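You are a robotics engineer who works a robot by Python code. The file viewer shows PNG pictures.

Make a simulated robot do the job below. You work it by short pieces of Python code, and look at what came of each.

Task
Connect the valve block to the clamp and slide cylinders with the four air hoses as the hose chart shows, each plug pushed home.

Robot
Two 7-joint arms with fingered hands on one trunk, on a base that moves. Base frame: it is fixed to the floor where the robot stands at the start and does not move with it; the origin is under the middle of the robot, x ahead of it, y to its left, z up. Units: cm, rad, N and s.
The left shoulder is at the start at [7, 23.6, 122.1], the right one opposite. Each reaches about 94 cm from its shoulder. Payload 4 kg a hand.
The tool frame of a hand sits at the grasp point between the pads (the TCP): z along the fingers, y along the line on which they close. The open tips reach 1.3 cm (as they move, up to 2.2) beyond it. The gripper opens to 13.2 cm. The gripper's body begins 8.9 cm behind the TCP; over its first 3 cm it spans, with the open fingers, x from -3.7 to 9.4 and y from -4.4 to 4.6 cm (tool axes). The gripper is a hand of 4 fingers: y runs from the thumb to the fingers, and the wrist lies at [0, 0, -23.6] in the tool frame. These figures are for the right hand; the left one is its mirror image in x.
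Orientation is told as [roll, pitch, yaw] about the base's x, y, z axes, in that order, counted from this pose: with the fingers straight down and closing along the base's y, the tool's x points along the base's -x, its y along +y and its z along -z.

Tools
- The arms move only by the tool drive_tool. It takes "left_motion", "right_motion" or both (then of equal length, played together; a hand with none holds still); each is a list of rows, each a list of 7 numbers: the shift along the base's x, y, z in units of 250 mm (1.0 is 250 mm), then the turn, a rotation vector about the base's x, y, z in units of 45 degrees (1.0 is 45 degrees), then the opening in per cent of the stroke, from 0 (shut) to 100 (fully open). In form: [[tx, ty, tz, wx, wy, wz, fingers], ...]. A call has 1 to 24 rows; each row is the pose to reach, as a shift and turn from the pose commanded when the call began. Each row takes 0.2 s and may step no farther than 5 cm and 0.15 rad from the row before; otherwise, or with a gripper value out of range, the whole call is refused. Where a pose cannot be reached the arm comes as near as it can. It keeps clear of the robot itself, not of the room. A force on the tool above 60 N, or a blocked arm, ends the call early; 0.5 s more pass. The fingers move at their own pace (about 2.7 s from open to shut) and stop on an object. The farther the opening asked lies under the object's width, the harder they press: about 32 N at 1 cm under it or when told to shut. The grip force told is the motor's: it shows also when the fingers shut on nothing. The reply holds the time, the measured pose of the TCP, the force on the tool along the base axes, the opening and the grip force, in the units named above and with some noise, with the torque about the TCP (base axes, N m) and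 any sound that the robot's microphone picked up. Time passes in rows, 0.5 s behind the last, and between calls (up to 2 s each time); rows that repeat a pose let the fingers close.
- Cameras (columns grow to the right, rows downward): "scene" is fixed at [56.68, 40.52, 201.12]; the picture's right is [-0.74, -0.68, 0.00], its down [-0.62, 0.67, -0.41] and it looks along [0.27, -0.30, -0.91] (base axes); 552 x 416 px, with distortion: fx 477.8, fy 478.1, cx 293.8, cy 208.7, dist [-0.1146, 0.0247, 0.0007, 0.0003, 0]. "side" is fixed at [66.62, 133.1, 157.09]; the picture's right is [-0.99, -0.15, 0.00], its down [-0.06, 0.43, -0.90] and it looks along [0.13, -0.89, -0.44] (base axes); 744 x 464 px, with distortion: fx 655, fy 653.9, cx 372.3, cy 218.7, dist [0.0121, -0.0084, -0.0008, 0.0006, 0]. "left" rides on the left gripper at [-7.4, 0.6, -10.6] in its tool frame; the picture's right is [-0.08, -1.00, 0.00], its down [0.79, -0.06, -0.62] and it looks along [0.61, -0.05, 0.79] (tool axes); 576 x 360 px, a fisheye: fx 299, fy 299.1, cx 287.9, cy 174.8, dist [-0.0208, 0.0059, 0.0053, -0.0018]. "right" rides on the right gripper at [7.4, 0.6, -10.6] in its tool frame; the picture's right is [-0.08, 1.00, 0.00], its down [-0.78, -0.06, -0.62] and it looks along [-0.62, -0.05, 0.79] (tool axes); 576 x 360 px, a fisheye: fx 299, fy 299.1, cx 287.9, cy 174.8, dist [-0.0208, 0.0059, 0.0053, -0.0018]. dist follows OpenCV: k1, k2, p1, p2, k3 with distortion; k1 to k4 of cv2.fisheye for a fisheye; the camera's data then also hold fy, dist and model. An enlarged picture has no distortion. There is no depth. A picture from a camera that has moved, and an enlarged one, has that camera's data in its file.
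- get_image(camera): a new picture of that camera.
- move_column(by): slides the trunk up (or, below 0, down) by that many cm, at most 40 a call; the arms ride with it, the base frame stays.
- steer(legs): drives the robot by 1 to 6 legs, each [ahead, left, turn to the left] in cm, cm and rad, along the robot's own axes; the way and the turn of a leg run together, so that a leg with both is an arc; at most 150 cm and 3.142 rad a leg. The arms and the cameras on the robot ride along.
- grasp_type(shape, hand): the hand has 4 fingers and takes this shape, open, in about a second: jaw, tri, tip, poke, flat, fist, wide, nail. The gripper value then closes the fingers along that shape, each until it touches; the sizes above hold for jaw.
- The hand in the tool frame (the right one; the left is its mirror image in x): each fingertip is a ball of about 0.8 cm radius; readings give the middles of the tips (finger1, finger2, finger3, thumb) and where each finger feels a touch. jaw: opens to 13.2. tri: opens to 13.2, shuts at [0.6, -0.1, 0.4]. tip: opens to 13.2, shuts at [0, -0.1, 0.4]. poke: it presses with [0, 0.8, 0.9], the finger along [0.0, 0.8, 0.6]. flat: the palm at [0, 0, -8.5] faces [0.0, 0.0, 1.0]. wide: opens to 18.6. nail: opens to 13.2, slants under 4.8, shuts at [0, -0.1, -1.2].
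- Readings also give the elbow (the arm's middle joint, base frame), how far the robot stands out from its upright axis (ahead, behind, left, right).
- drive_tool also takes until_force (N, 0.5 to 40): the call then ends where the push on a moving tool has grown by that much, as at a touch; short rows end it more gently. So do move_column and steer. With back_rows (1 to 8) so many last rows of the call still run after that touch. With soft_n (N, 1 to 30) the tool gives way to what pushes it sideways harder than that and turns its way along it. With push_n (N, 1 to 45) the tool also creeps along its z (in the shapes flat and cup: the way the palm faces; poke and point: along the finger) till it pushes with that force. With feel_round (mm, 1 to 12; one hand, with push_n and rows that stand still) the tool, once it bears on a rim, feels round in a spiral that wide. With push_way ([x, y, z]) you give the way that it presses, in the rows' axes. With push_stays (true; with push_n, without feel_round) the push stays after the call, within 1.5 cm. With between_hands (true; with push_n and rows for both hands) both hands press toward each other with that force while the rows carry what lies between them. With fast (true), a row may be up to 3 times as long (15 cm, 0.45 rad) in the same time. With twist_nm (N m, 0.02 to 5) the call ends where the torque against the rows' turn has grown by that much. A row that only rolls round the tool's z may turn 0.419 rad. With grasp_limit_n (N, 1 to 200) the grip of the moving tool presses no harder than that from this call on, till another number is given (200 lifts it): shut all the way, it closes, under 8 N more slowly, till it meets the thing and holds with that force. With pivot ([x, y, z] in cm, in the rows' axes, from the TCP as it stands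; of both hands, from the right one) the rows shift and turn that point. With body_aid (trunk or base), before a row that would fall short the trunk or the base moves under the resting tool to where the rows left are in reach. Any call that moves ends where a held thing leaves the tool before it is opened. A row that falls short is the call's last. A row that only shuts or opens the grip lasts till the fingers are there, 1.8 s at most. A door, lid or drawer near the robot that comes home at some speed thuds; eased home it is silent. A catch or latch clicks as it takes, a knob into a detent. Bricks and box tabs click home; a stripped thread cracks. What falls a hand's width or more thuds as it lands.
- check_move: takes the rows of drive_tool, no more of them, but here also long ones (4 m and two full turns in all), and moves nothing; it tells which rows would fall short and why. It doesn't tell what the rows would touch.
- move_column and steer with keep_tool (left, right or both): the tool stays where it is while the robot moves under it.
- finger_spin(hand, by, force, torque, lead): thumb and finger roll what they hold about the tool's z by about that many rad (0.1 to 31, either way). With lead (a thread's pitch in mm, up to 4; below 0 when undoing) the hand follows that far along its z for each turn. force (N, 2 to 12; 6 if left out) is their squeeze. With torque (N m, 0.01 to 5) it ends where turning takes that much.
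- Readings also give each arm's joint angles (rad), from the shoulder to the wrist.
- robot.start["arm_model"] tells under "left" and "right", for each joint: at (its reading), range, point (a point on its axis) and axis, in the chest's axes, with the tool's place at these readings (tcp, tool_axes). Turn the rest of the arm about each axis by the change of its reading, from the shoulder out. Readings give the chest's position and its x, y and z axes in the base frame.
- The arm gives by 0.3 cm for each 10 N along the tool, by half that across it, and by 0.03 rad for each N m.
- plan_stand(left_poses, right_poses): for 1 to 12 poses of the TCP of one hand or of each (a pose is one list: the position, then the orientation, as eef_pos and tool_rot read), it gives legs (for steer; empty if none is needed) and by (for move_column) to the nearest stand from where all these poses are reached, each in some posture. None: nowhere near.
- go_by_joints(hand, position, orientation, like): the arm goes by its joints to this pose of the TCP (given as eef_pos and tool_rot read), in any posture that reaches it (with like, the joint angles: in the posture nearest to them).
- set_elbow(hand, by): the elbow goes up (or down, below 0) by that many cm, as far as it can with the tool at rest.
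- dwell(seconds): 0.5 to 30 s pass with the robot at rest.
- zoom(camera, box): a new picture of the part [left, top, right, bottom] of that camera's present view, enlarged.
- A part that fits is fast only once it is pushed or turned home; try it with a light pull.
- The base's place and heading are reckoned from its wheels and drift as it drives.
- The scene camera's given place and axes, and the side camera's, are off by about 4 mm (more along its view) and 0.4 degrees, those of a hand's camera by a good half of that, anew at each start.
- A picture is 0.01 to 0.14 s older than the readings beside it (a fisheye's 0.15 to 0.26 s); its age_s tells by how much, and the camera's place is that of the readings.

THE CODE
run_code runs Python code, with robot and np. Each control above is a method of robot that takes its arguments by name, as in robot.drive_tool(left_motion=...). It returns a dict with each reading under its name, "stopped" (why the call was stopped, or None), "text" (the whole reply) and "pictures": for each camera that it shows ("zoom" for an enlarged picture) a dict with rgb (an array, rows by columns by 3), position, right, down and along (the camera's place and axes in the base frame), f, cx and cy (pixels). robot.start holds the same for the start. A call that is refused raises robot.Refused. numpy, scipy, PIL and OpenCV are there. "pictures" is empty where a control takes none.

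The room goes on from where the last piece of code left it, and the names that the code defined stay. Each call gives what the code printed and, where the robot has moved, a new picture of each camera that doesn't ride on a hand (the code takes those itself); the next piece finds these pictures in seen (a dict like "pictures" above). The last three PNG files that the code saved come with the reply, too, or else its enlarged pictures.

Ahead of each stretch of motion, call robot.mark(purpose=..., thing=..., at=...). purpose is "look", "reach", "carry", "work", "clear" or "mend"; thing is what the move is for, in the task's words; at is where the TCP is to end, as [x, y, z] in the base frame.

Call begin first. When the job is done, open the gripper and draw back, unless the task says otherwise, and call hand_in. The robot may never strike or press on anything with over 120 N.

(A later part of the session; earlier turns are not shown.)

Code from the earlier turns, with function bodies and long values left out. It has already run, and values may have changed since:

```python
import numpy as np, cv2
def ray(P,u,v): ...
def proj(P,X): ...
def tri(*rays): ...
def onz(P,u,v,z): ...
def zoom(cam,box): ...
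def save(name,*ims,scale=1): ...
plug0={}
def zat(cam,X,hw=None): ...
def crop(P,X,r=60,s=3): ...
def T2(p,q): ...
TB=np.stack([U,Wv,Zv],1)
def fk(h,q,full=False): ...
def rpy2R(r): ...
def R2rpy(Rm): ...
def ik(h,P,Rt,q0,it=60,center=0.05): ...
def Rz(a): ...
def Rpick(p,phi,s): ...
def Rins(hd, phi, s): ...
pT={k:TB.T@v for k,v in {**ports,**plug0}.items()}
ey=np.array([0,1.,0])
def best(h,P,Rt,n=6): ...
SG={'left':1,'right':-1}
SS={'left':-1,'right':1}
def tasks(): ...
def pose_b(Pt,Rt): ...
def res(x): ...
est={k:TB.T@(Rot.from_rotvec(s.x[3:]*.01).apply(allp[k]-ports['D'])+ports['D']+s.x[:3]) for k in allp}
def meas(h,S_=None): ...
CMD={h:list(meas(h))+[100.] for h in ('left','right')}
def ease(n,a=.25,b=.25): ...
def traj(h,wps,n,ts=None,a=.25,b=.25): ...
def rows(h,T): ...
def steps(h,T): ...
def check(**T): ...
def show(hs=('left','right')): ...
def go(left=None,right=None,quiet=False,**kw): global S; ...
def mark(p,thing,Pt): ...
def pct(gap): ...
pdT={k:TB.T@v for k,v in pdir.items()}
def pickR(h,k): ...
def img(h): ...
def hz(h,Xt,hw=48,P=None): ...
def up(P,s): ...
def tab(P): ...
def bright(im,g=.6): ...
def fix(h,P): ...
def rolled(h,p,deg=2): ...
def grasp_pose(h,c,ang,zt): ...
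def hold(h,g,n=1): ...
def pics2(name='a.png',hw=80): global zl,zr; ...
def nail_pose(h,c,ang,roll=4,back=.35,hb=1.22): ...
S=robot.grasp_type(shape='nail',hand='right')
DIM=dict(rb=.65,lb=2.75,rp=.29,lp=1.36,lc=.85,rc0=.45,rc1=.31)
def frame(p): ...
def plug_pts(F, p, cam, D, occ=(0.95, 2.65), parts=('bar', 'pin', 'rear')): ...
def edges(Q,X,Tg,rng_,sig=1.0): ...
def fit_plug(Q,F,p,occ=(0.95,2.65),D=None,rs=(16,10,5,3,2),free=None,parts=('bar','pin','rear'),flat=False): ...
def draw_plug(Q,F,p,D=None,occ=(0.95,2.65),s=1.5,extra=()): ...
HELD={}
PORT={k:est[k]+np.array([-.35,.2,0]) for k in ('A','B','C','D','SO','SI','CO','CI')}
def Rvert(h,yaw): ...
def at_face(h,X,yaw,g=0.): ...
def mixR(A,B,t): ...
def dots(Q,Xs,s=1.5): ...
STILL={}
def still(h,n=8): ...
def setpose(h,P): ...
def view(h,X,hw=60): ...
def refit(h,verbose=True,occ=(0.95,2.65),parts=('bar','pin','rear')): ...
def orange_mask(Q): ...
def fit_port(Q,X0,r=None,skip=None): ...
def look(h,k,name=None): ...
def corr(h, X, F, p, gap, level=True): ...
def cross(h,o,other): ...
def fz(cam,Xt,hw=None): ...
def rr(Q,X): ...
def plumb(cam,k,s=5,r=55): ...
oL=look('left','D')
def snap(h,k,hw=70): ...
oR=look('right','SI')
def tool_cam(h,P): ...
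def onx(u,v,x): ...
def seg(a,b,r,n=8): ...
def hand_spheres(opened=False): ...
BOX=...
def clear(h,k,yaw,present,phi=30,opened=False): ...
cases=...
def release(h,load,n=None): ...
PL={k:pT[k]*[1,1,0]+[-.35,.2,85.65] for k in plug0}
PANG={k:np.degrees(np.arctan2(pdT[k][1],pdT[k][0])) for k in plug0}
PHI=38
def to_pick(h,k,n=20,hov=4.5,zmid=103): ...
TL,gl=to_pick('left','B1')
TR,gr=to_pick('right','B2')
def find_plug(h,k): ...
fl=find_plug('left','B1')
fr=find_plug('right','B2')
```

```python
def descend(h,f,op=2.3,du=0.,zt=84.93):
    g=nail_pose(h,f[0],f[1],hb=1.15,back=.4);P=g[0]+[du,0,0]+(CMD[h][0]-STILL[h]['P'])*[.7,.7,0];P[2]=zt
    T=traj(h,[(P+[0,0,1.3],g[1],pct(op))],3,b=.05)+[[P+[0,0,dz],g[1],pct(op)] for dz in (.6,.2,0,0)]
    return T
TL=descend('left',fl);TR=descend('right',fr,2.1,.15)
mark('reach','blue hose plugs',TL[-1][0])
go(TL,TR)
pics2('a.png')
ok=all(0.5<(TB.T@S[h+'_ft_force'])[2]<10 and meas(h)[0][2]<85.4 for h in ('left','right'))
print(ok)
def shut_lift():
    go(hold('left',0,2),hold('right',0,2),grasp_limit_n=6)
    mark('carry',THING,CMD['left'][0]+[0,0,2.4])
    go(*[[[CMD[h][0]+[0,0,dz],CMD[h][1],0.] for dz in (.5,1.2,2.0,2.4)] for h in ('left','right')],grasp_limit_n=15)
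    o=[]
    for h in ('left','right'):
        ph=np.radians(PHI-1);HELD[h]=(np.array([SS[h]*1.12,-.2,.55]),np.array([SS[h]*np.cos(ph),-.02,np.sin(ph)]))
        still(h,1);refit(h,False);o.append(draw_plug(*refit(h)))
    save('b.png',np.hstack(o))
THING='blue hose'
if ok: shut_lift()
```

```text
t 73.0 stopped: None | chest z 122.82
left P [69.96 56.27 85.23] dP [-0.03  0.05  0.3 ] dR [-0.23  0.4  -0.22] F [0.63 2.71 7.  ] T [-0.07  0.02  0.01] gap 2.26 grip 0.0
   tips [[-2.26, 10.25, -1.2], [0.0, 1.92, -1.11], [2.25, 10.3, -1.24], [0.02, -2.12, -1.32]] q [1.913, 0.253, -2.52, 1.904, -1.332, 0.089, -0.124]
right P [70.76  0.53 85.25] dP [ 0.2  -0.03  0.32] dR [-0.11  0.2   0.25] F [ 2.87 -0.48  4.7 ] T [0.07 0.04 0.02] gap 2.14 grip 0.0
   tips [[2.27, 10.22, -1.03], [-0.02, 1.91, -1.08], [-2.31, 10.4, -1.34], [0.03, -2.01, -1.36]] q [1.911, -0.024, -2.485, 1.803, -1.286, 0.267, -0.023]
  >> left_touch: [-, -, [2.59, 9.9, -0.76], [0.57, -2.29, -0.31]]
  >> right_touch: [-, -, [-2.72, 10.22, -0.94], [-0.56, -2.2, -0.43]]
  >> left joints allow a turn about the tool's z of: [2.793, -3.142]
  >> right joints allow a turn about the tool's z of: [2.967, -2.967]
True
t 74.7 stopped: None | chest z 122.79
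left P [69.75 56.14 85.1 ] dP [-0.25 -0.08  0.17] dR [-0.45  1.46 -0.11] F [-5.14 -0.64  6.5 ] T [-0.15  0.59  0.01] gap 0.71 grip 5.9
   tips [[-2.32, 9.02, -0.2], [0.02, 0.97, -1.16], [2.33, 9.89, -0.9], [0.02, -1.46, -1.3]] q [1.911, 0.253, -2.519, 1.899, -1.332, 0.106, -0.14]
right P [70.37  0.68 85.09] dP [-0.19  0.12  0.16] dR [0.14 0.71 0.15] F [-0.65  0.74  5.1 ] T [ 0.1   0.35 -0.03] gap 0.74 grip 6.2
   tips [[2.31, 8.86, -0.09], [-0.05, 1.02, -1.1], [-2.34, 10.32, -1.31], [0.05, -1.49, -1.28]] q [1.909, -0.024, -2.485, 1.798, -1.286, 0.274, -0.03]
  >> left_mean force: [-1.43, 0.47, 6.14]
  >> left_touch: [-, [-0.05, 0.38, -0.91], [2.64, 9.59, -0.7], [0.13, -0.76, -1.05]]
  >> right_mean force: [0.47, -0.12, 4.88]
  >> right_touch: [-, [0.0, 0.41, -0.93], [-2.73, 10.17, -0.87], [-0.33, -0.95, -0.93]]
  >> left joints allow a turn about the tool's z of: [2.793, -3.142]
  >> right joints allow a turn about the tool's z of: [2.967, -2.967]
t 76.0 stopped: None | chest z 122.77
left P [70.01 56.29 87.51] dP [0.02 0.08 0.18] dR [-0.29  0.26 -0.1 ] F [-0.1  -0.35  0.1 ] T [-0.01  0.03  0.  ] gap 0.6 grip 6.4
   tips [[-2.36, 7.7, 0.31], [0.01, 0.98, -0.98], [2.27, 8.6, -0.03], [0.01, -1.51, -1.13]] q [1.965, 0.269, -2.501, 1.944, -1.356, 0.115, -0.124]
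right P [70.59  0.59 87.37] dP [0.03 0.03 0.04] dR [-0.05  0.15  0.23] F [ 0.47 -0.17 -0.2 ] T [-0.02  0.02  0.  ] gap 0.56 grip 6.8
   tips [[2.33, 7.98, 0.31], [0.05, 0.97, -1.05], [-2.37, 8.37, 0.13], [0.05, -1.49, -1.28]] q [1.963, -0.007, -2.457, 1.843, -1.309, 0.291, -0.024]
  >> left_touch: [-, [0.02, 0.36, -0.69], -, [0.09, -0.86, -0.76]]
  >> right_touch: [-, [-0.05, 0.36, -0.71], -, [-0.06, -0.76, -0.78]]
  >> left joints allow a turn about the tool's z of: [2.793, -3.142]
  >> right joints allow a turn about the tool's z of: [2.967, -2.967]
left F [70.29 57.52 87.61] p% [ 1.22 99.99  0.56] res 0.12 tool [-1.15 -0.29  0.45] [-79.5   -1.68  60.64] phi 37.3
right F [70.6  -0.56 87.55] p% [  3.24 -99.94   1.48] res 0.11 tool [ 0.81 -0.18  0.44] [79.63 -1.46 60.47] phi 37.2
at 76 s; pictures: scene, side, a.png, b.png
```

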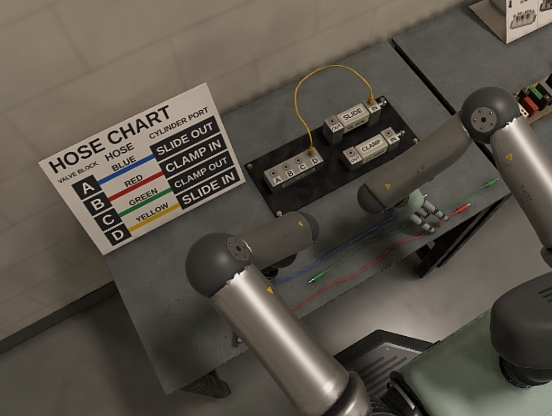

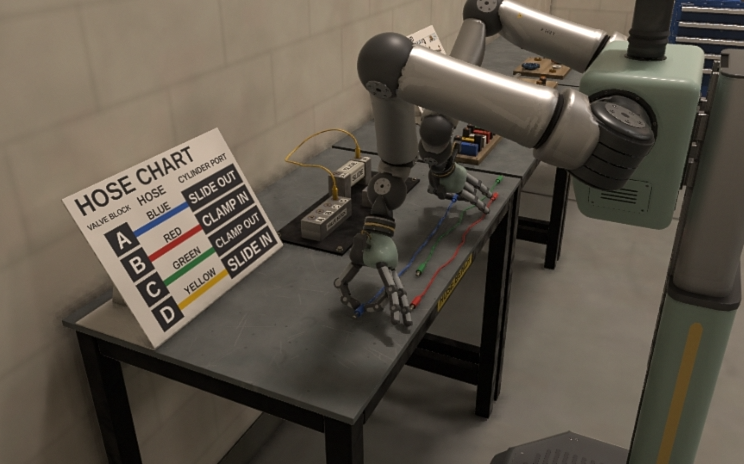

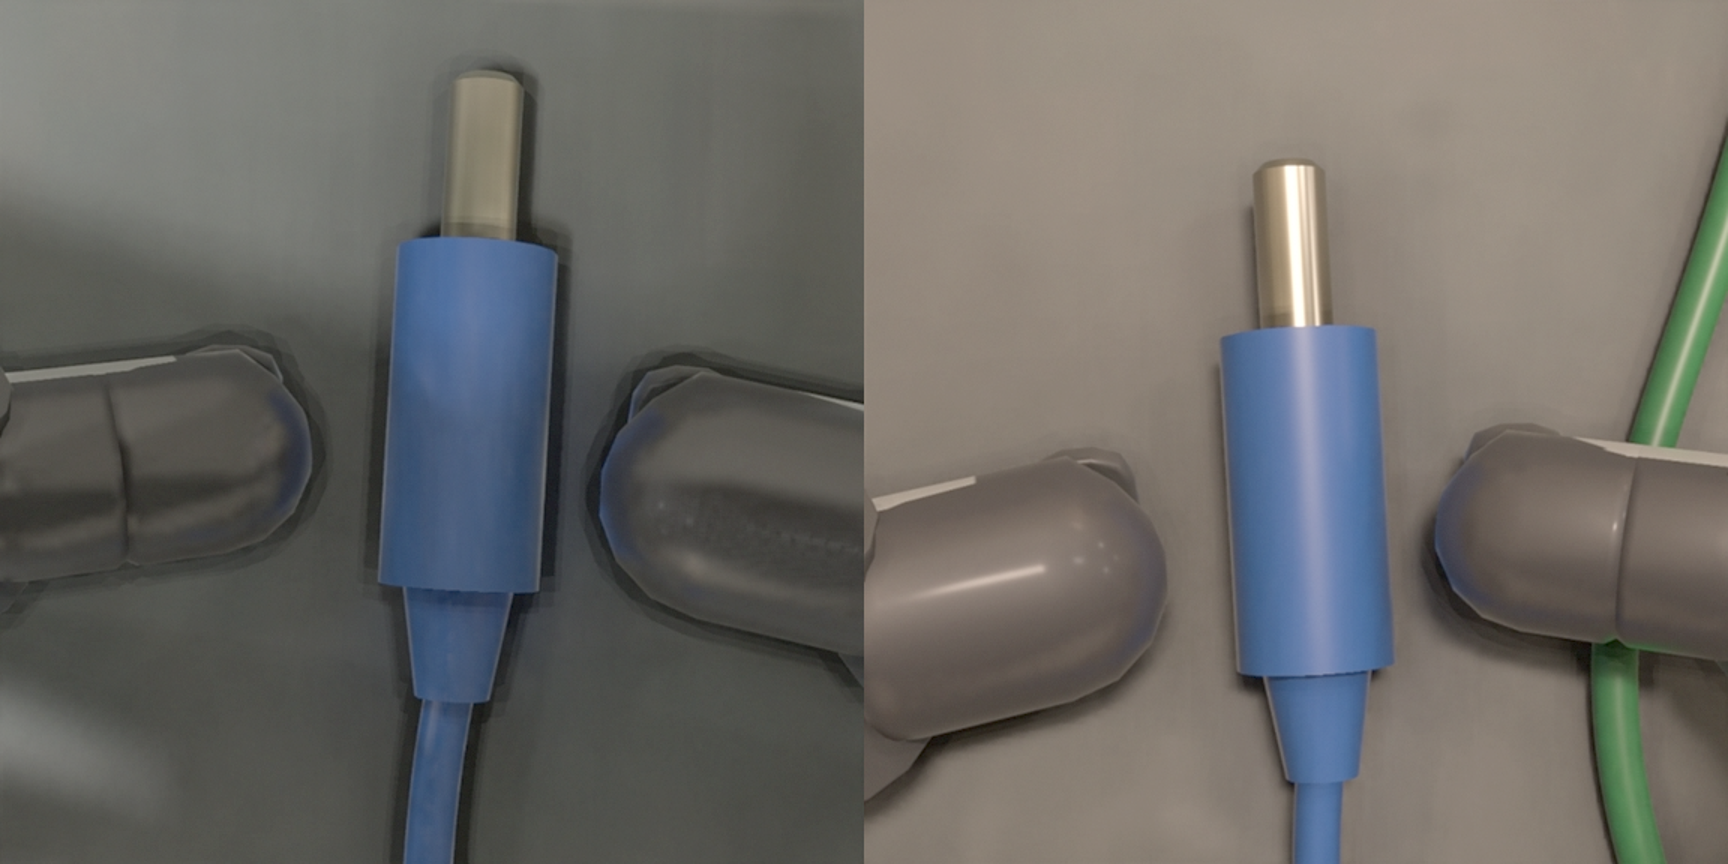

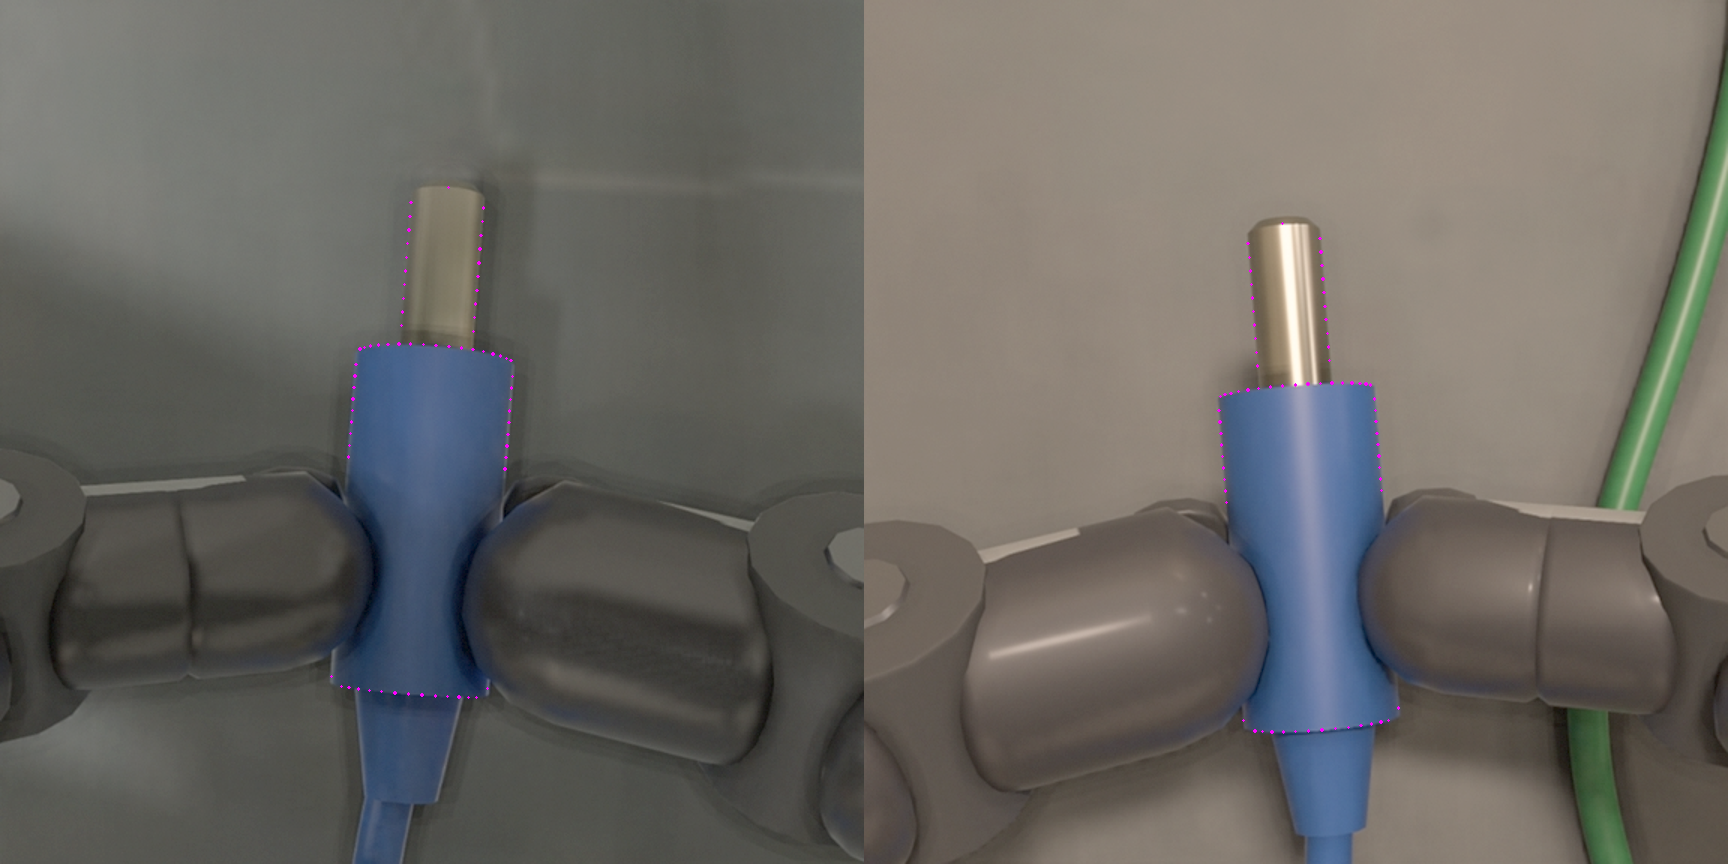

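```python
def carry(kl,kr,yl,yr,midl,midr,hov=5.0,top=11,inl=(0,-4,6),inr=(0,1,6),n=24,off=((-1.5,1,0),(-1.5,-1,0))):
    out=[]
    for h,k,y,mid,ins,o in (('left',kl,yl,midl,inl,off[0]),('right',kr,yr,midr,inr,off[1])):
        e=at_face(h,PORT[k]+[0,0,hov],y);c=CMD[h]
        out.append(traj(h,[(c[0]+ins,mixR(c[1],e[1],.1),0),(np.array(mid,float),mixR(c[1],e[1],.55),0),(e[0]+[0,0,top-hov]+o,mixR(c[1],e[1],.98),0),e],n,ts=[.14,.5,.86,1],a=.15,b=.2))
    print([round(np.linalg.norm(a[0]-b[0])) for a,b in zip(*out)])
    return out
TL,TR=carry('A','SO',30,38,[79,42,104],[81,5,105])
check(left=TL,right=TR)
```

```text
[55, 55, 53, 52, 50, 48, 46, 44, 42, 40, 38, 36, 34, 32, 29, 27, 25, 24, 23, 22, 21, 21, 21, 21]
left steps (np.float64(3.21), 0.105)
right steps (np.float64(3.17), 0.109)
every row is in reach
left fingertips at the last pose, as now bent (base frame): [[92.5, -0.2, 94.7], [99.1, 1.1, 97.3], [92.5, -2.8, 98.6], [101.5, 1.8, 97.4]]
right fingertips at the last pose, as now bent (base frame): [[93.4, -14.3, 97.1], [97.6, -19.9, 99.7], [95.6, -12.7, 100.8], [98.9, -22.1, 99.8]]
at 76 s; pictures: scene, side
```

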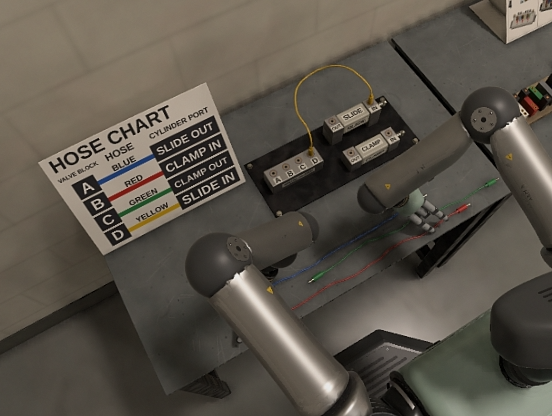

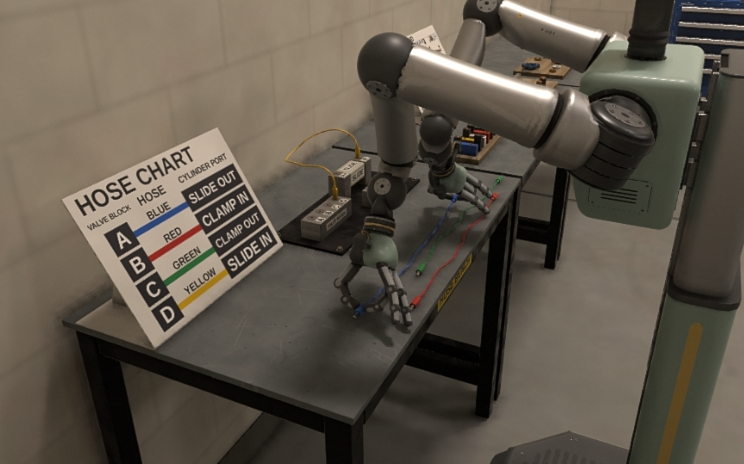

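```python
mark('carry','blue hose',TL[-1][0])
go(TL,TR)
def look2(kl,kr):
    global oL,oR
    for h in ('left','right'): still(h,1);refit(h,False)
    oL=look('left',kl);oR=look('right',kr)
    save('a.png',np.hstack([oL[3],oR[3]]));save('b.png',np.hstack([oL[4],oR[4]]))
    save('c.png',np.hstack([bright(STILL['left']['full']['rgb']),bright(STILL['right']['full']['rgb'])]),np.hstack([zoom('scene',[230,40,450,230])['rgb'][:417],zoom('side',[250,90,450,260])['rgb'][:417]]),scale=1.3)
look2('A','SO')
```

```text
t 81.3 stopped: None | chest z 122.62
left P [95.76 29.9  96.67] dP [ 0.14 -0.03  0.06] dR [ 0.27 -0.11  0.2 ] F [ 0.38  0.12 -1.2 ] T [0. 0. 0.] gap 0.52 grip 7.1
   tips [[-2.27, 7.79, 0.43], [0.01, 0.98, -0.98], [2.26, 7.99, 0.28], [0.01, -1.51, -1.13]] q [1.695, 0.714, -1.988, 1.555, -0.311, 0.215, -0.03]
right P [100.48   9.64  99.11] dP [ 0.06 -0.09  0.14] dR [-0.1  -0.19 -0.1 ] F [-0.79  0.18 -0.7 ] T [-0.03  0.    0.01] gap 0.5 grip 6.8
   tips [[2.32, 7.8, 0.34], [0.05, 0.97, -1.05], [-2.32, 7.67, 0.41], [-0.07, -1.31, -1.31]] q [1.73, 0.761, -1.99, 1.438, -0.337, 0.274, -0.002]
  >> left_touch: [-, [0.01, 0.41, -0.58], -, [0.08, -0.77, -0.75]]
  >> right_touch: [-, [0.09, 0.41, -0.64], -, [0.01, -0.73, -0.72]]
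  >> left joints allow a turn about the tool's z of: [3.316, -3.491]
  >> right joints allow a turn about the tool's z of: [3.84, -3.316]
left F [95.78 30.33 95.51] p% [ -3.79   4.99 -99.8 ] res 0.07 tool [-1.17 -0.29  0.47] [-82.97  -0.49  55.81] phi 33.9
   A port [95.6  30.43 90.45] res 0.1 | port-tip [-0.12  0.03 -3.65] | tool [95.72 29.9  96.73] cmd [95.62 29.93 96.61] sd [0. 0. 0.]
right F [100.49   9.43  98.26] p% [ -2.73  -4.78 -99.85] res 0.09 tool [ 0.85 -0.18  0.43] [82.83 -1.74 56.01] phi 34.1
   SO port [100.43   9.94  93.02] res 0.09 | port-tip [-0.02  0.58 -3.83] | tool [100.45   9.67  99.2 ] cmd [100.41   9.73  98.97] sd [0. 0. 0.]
at 82 s; pictures: scene, side, a.png, b.png, c.png
```

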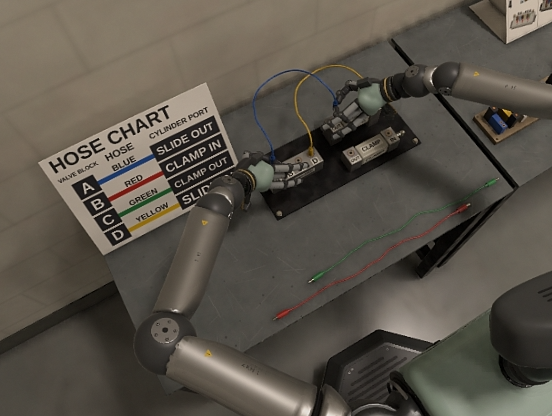

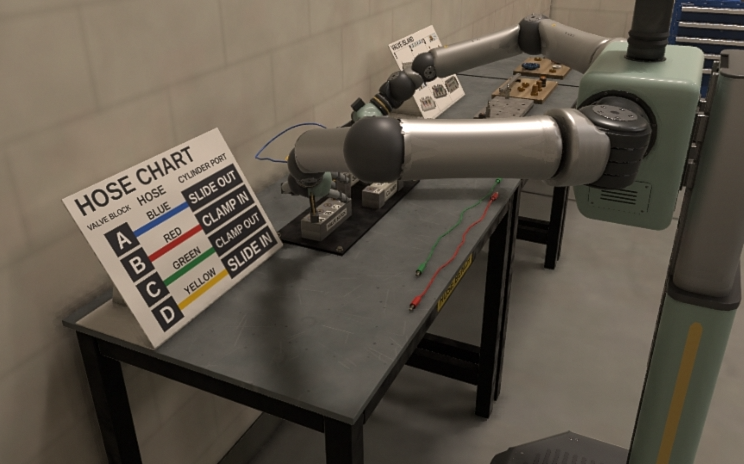

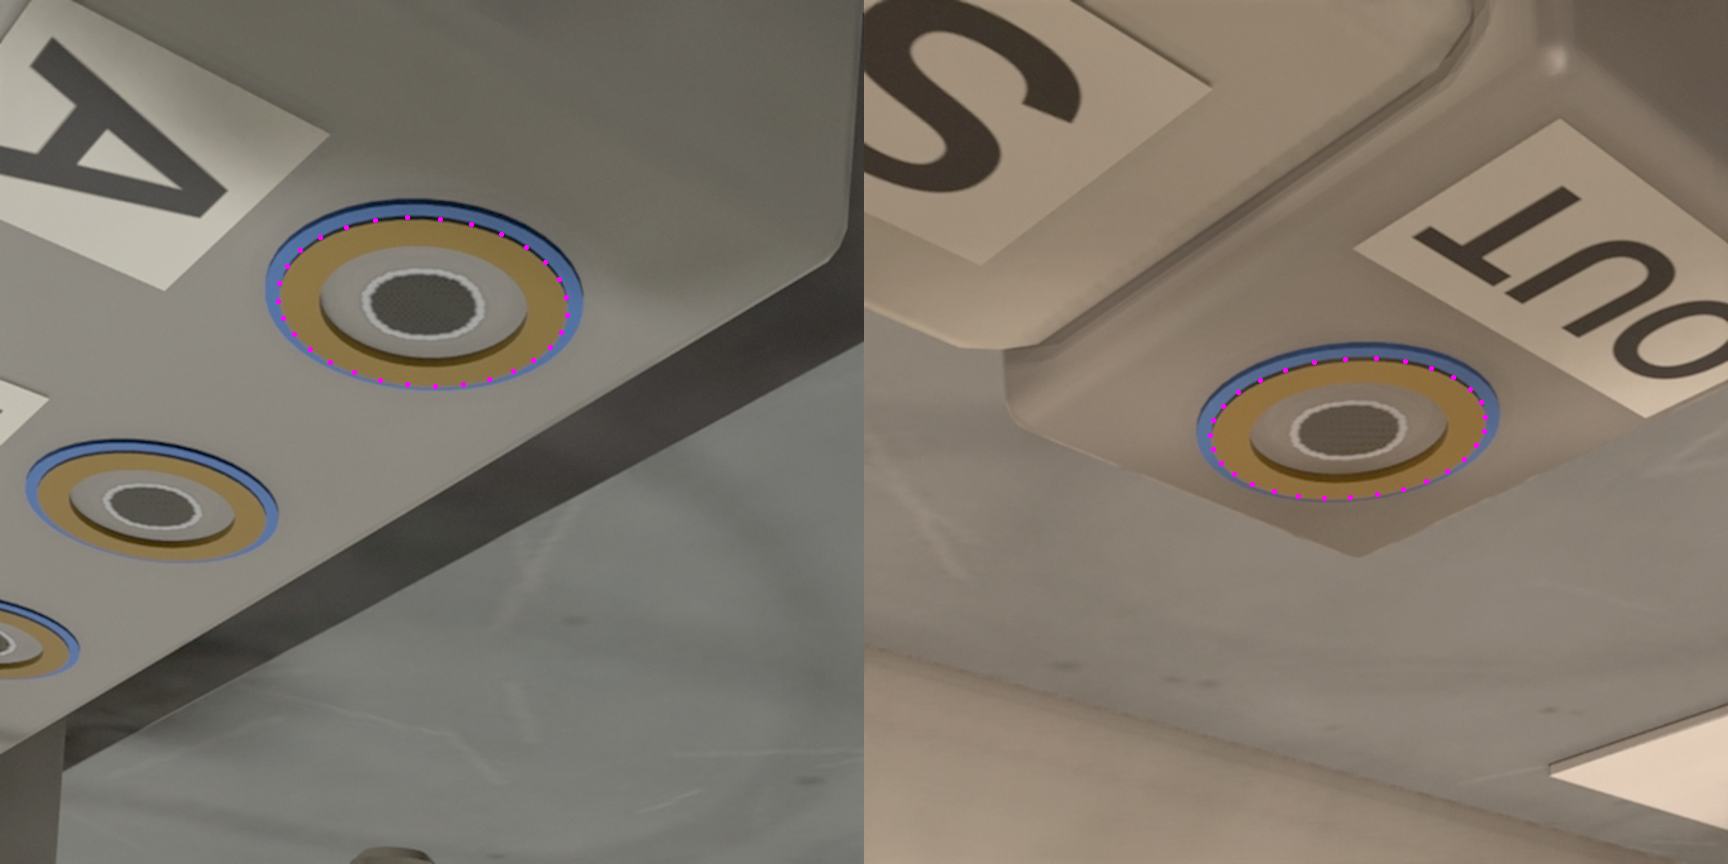

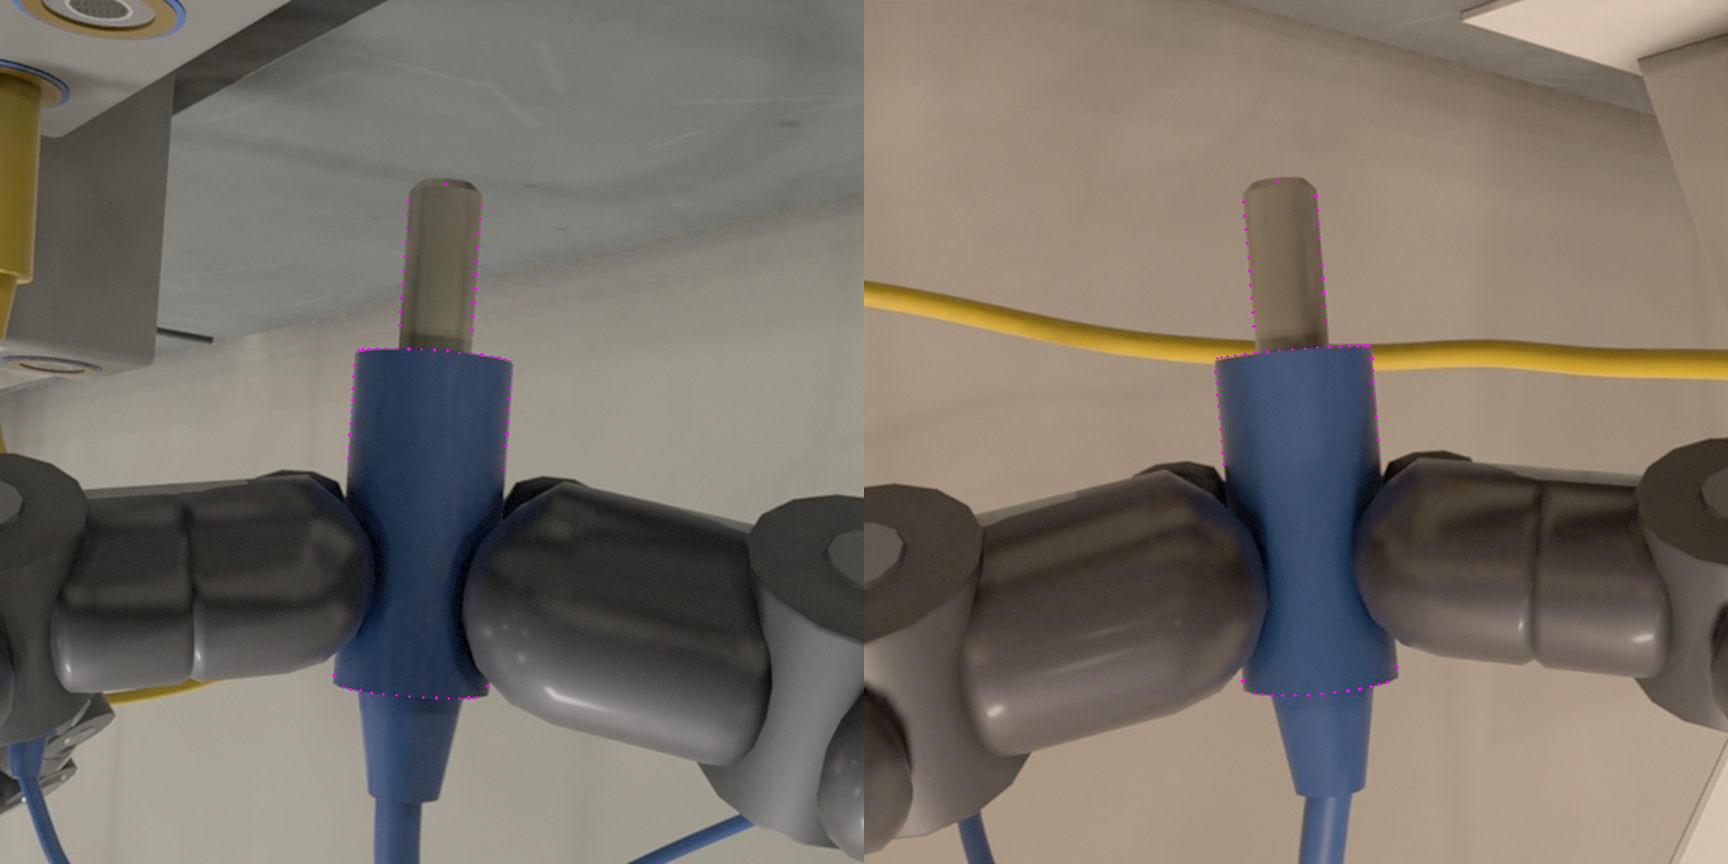

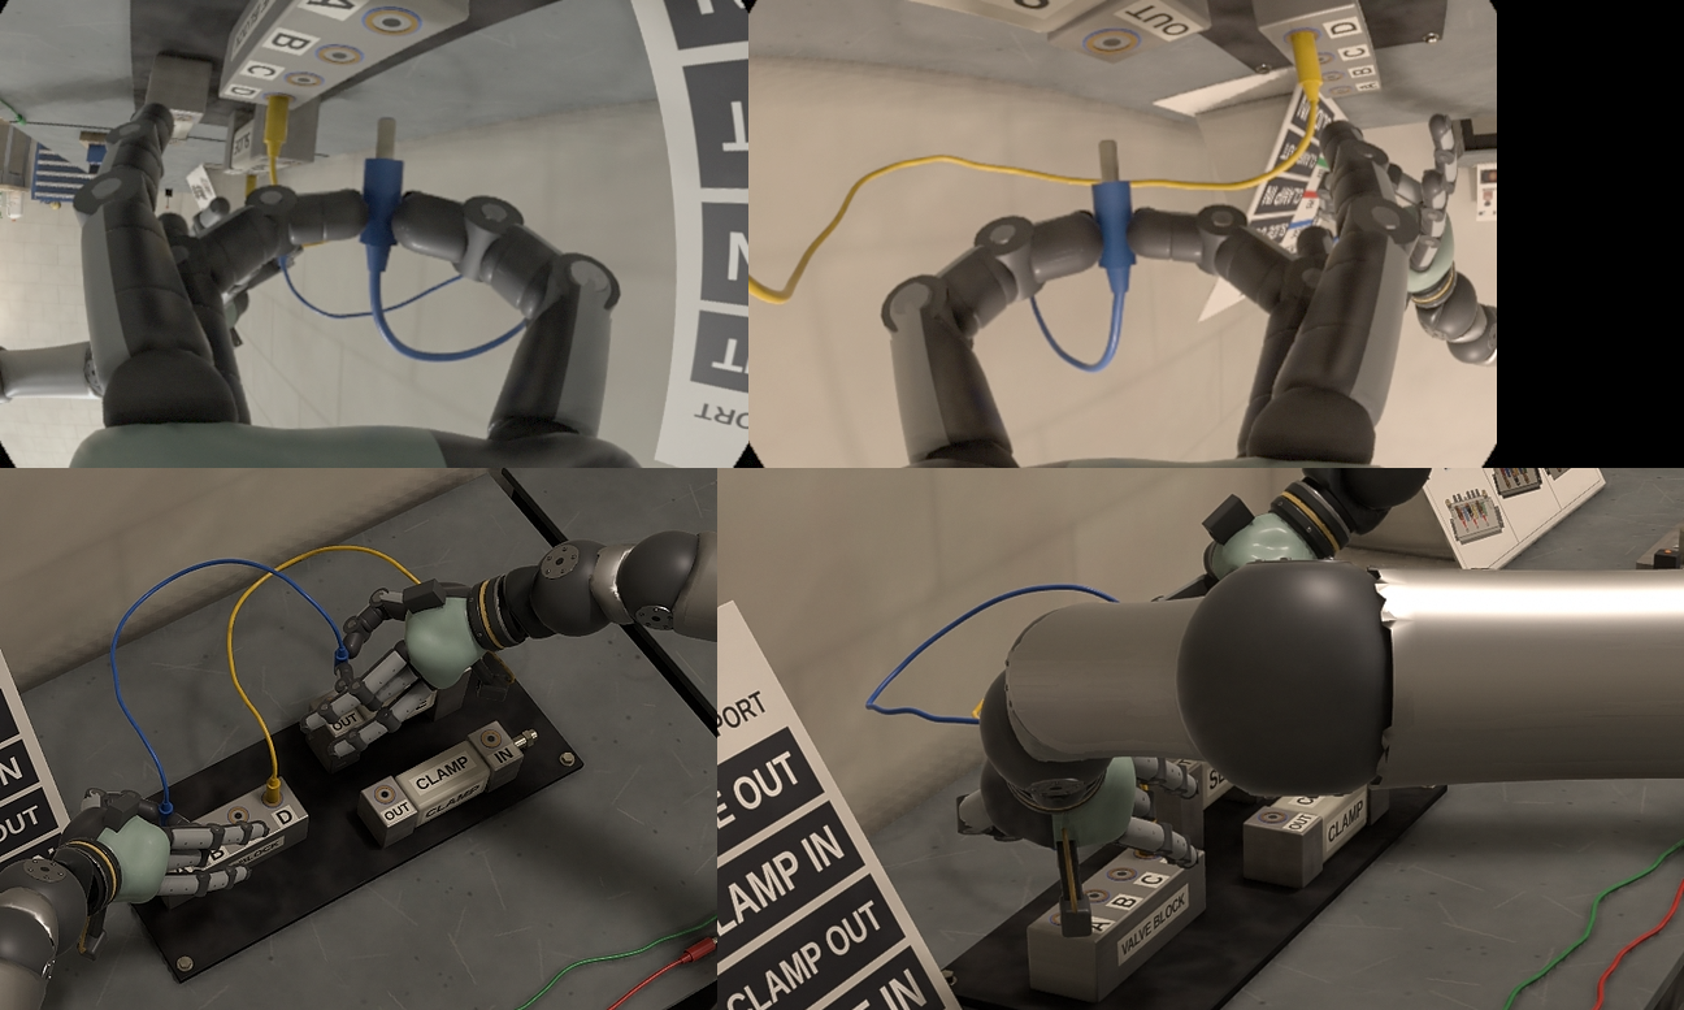

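```python
eL=corr('left',*oL[:3],.7);eR=corr('right',*oR[:3],.7)
mark('carry','blue hose',eL[0])
go(traj('left',[eL],4),traj('right',[eR],4))
def look3(kl,kr):
    global oL,oR
    oL=look('left',kl);oR=look('right',kr)
    save('a.png',np.hstack([oL[3],oR[3]]))
    save('b.png',np.hstack([plumb('scene',kl,7,60)[0],plumb('scene',kr,7,60)[0]]))
    def cr(o,other):
        X,F,p=o[:3];return dots(view(other,F,48),[X+[0,0,z] for z in (0,.7,1.4,2.1)])
    save('c.png',np.hstack([cr(oL,'right'),cr(oR,'left')]))
look3('A','SO')
```

```text
t 82.8 stopped: None | chest z 122.62
left P [95.47 30.18 93.74] dP [0.07 0.09 0.06] dR [-0.02 -0.14 -0.09] F [-1.02  0.94 -0.7 ] T [ 0.01  0.03 -0.02] gap 0.52 grip 6.8
   tips [[-2.27, 7.79, 0.43], [0.01, 0.98, -0.98], [2.26, 7.99, 0.28], [0.01, -1.51, -1.13]] q [1.599, 0.737, -1.983, 1.548, -0.199, 0.199, -0.094]
right P [100.44  10.01  96.02] dP [ 0.11 -0.19  0.17] dR [-0.29 -0.31 -0.11] F [0.41 0.02 0.1 ] T [-0.   -0.02  0.  ] gap 0.5 grip 6.5
   tips [[2.32, 7.8, 0.34], [0.05, 0.97, -1.05], [-2.32, 7.67, 0.41], [-0.07, -1.31, -1.31]] q [1.634, 0.766, -1.976, 1.426, -0.236, 0.253, -0.04]
  >> left_touch: [-, [-0.01, 0.43, -0.59], -, [0.05, -0.83, -0.7]]
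  >> right_touch: [-, [0.13, 0.36, -0.67], -, [0.04, -0.76, -0.72]]
  >> left joints allow a turn about the tool's z of: [3.142, -4.014]
  >> right joints allow a turn about the tool's z of: [4.014, -3.316]
left F [95.49 30.42 92.48] p% [  -0.22   -0.23 -100.  ] res 0.08 tool [-1.17 -0.29  0.46] [-83.12  -0.55  55.6 ] phi 33.8
   A port [95.58 30.47 90.31] res 0.33 | port-tip [ 0.09  0.05 -0.74] | tool [95.39 30.05 93.71] cmd [95.4  30.09 93.68] sd [0. 0. 0.]
right F [100.5    9.93  95.04] p% [   0.4     0.27 -100.  ] res 0.09 tool [ 0.82 -0.19  0.46] [82.53 -1.65 56.44] phi 34.4
   SO port [100.48   9.85  93.02] res 0.34 | port-tip [-0.03 -0.08 -0.6 ] | tool [100.42  10.1   95.98] cmd [100.33  10.19  95.85] sd [0. 0. 0.]
at 83 s; pictures: scene, side, a.png, b.png, c.png
```

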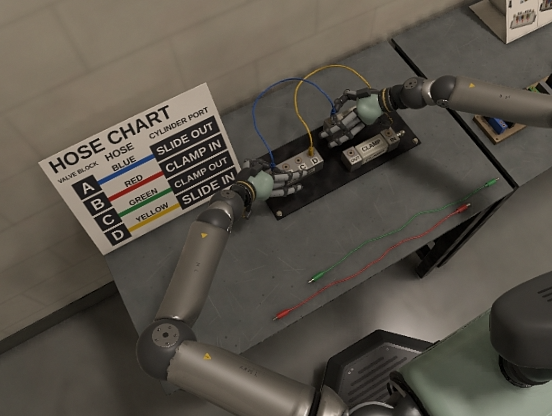

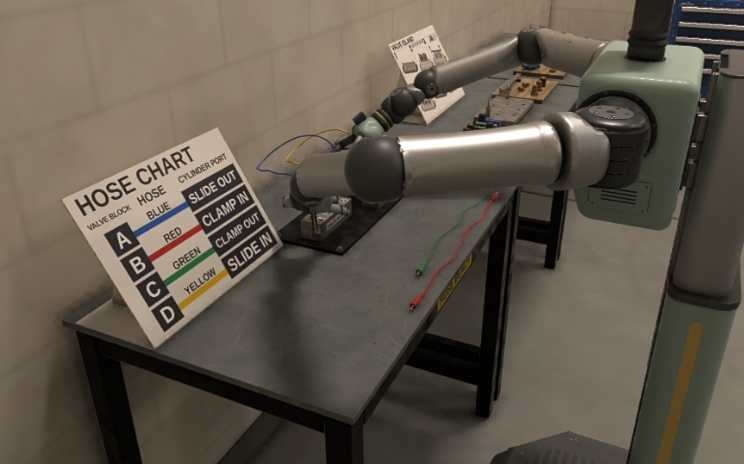

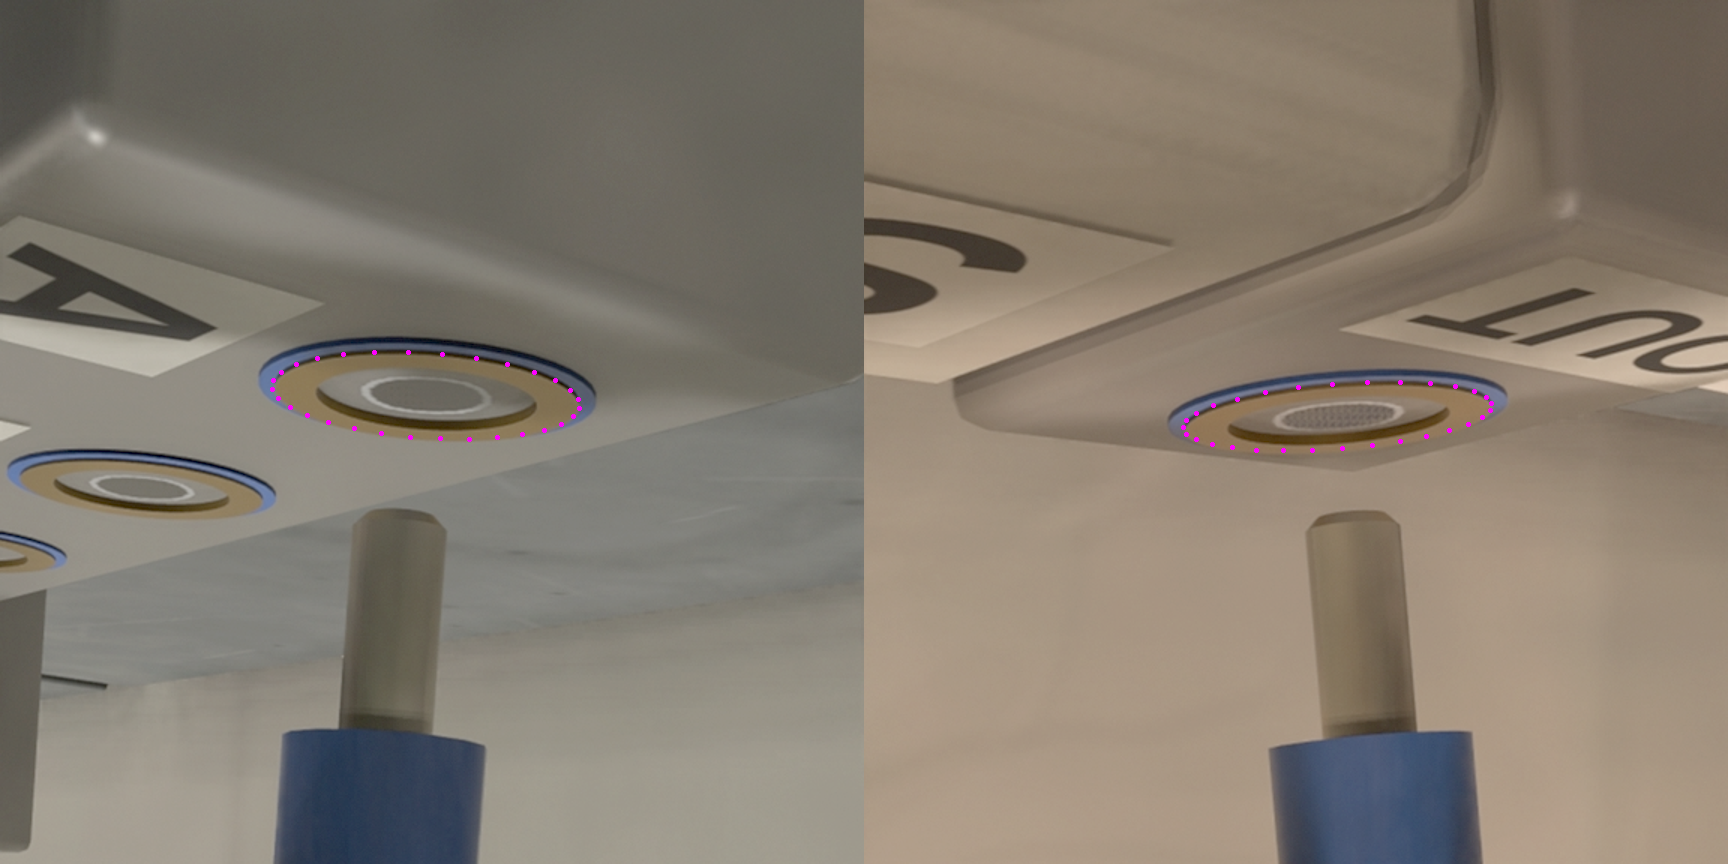

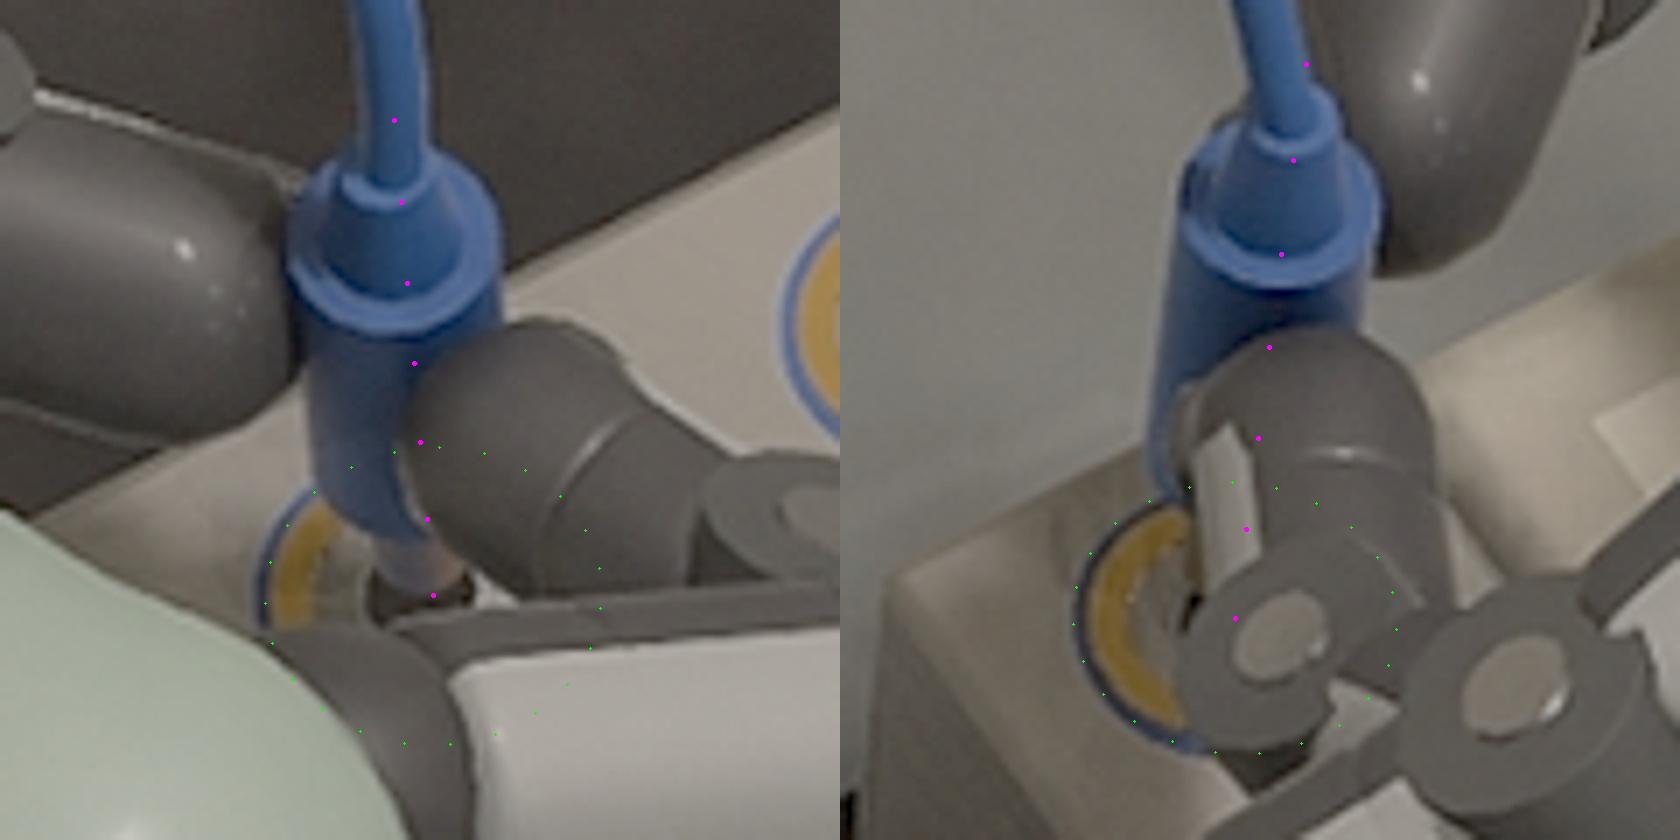

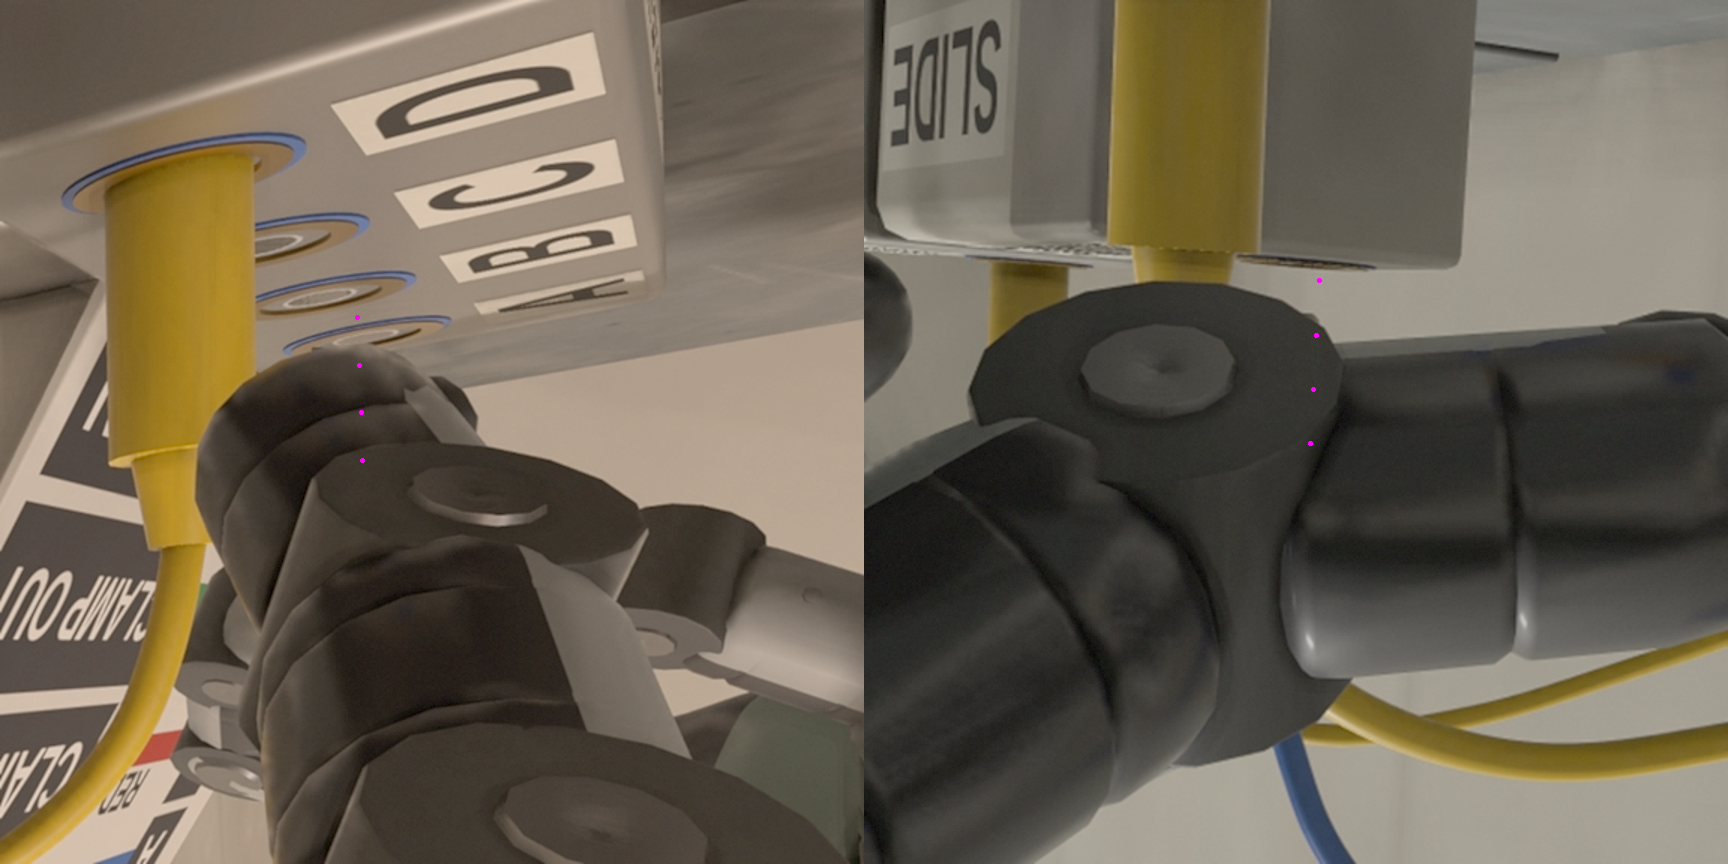

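```python
def start_in(dl,dr,kl,kr):
    T={};z0={}
    for h,d,o in (('left',dl,oL),('right',dr,oR)):
        gap=(o[1]+o[2]*DIM['lp']-o[0])[2];P=CMD[h][0]+[d[0],d[1],0];tot=gap+.65;z0[h]=(meas(h)[0][2],tot)
        T[h]=[[P-[0,0,x],CMD[h][1],0.] for x in (gap*.4,gap*.8,gap+.1,gap+.3,gap+.5,tot)]
    go(T['left'],T['right'])
    ok=True
    for h in T:
        went=z0[h][0]-meas(h)[0][2];Fz=(TB.T@S[h+'_ft_force'])[2];print(h,'went',round(went,2),'of',round(z0[h][1],2),'Fz',Fz)
        ok&=(Fz<6 and went>z0[h][1]-.4 and not S['stopped'])
    save('a.png',np.hstack([snap('left',kl),snap('right',kr)]),scale=1.5)
    return ok
def push_home(kl,kr,d=1.75):
    T={h:[[CMD[h][0],CMD[h][1],0.]]+[[CMD[h][0]-[0,0,x],CMD[h][1],0.] for x in np.linspace(d/8,d,8)] for h in ('left','right')}
    go(T['left'],T['right'],until_force=18,grasp_limit_n=200)
    save('b.png',np.hstack([snap('left',kl),snap('right',kr)]),scale=1.5)
mark('work','blue plugs into A and SLIDE OUT',CMD['left'][0]-[0,0,2.2])
ok=start_in((.1,.02),(-.03,-.08),'A','SO');print(ok)
```

```text
t 84.6 stopped: None | chest z 122.65
left P [95.49 30.1  92.6 ] dP [-0.01 -0.01  0.31] dR [-0.04 -0.22  0.01] F [-0.52 -0.68  3.5 ] T [ 0.04  0.02 -0.02] gap 0.53 grip 14.1
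   tips [[-2.27, 7.79, 0.43], [-0.05, 0.97, -1.12], [2.26, 7.99, 0.28], [0.01, -1.51, -1.13]] q [1.571, 0.726, -1.983, 1.524, -0.183, 0.202, -0.108]
right P [100.41   9.99  94.8 ] dP [ 0.11 -0.12  0.2 ] dR [-0.2  -0.47  0.03] F [-0.13 -0.25  3.6 ] T [-0.03  0.   -0.01] gap 0.54 grip 13.9
   tips [[2.32, 7.8, 0.34], [0.05, 0.97, -1.05], [-2.32, 7.67, 0.41], [-0.07, -1.31, -1.31]] q [1.609, 0.761, -1.974, 1.41, -0.22, 0.253, -0.052]
  >> left_touch: [-, [-0.03, 0.36, -0.52], -, [0.02, -0.76, -0.57]]
  >> right_touch: [-, [0.09, 0.56, -0.6], -, [0.04, -0.82, -0.57]]
  >> left joints allow a turn about the tool's z of: [3.142, -4.014]
  >> right joints allow a turn about the tool's z of: [4.189, -3.316]
left went 1.14 of 1.39 Fz 3.5
right went 1.22 of 1.25 Fz 3.6
True
at 85 s; pictures: scene, side, a.png
```

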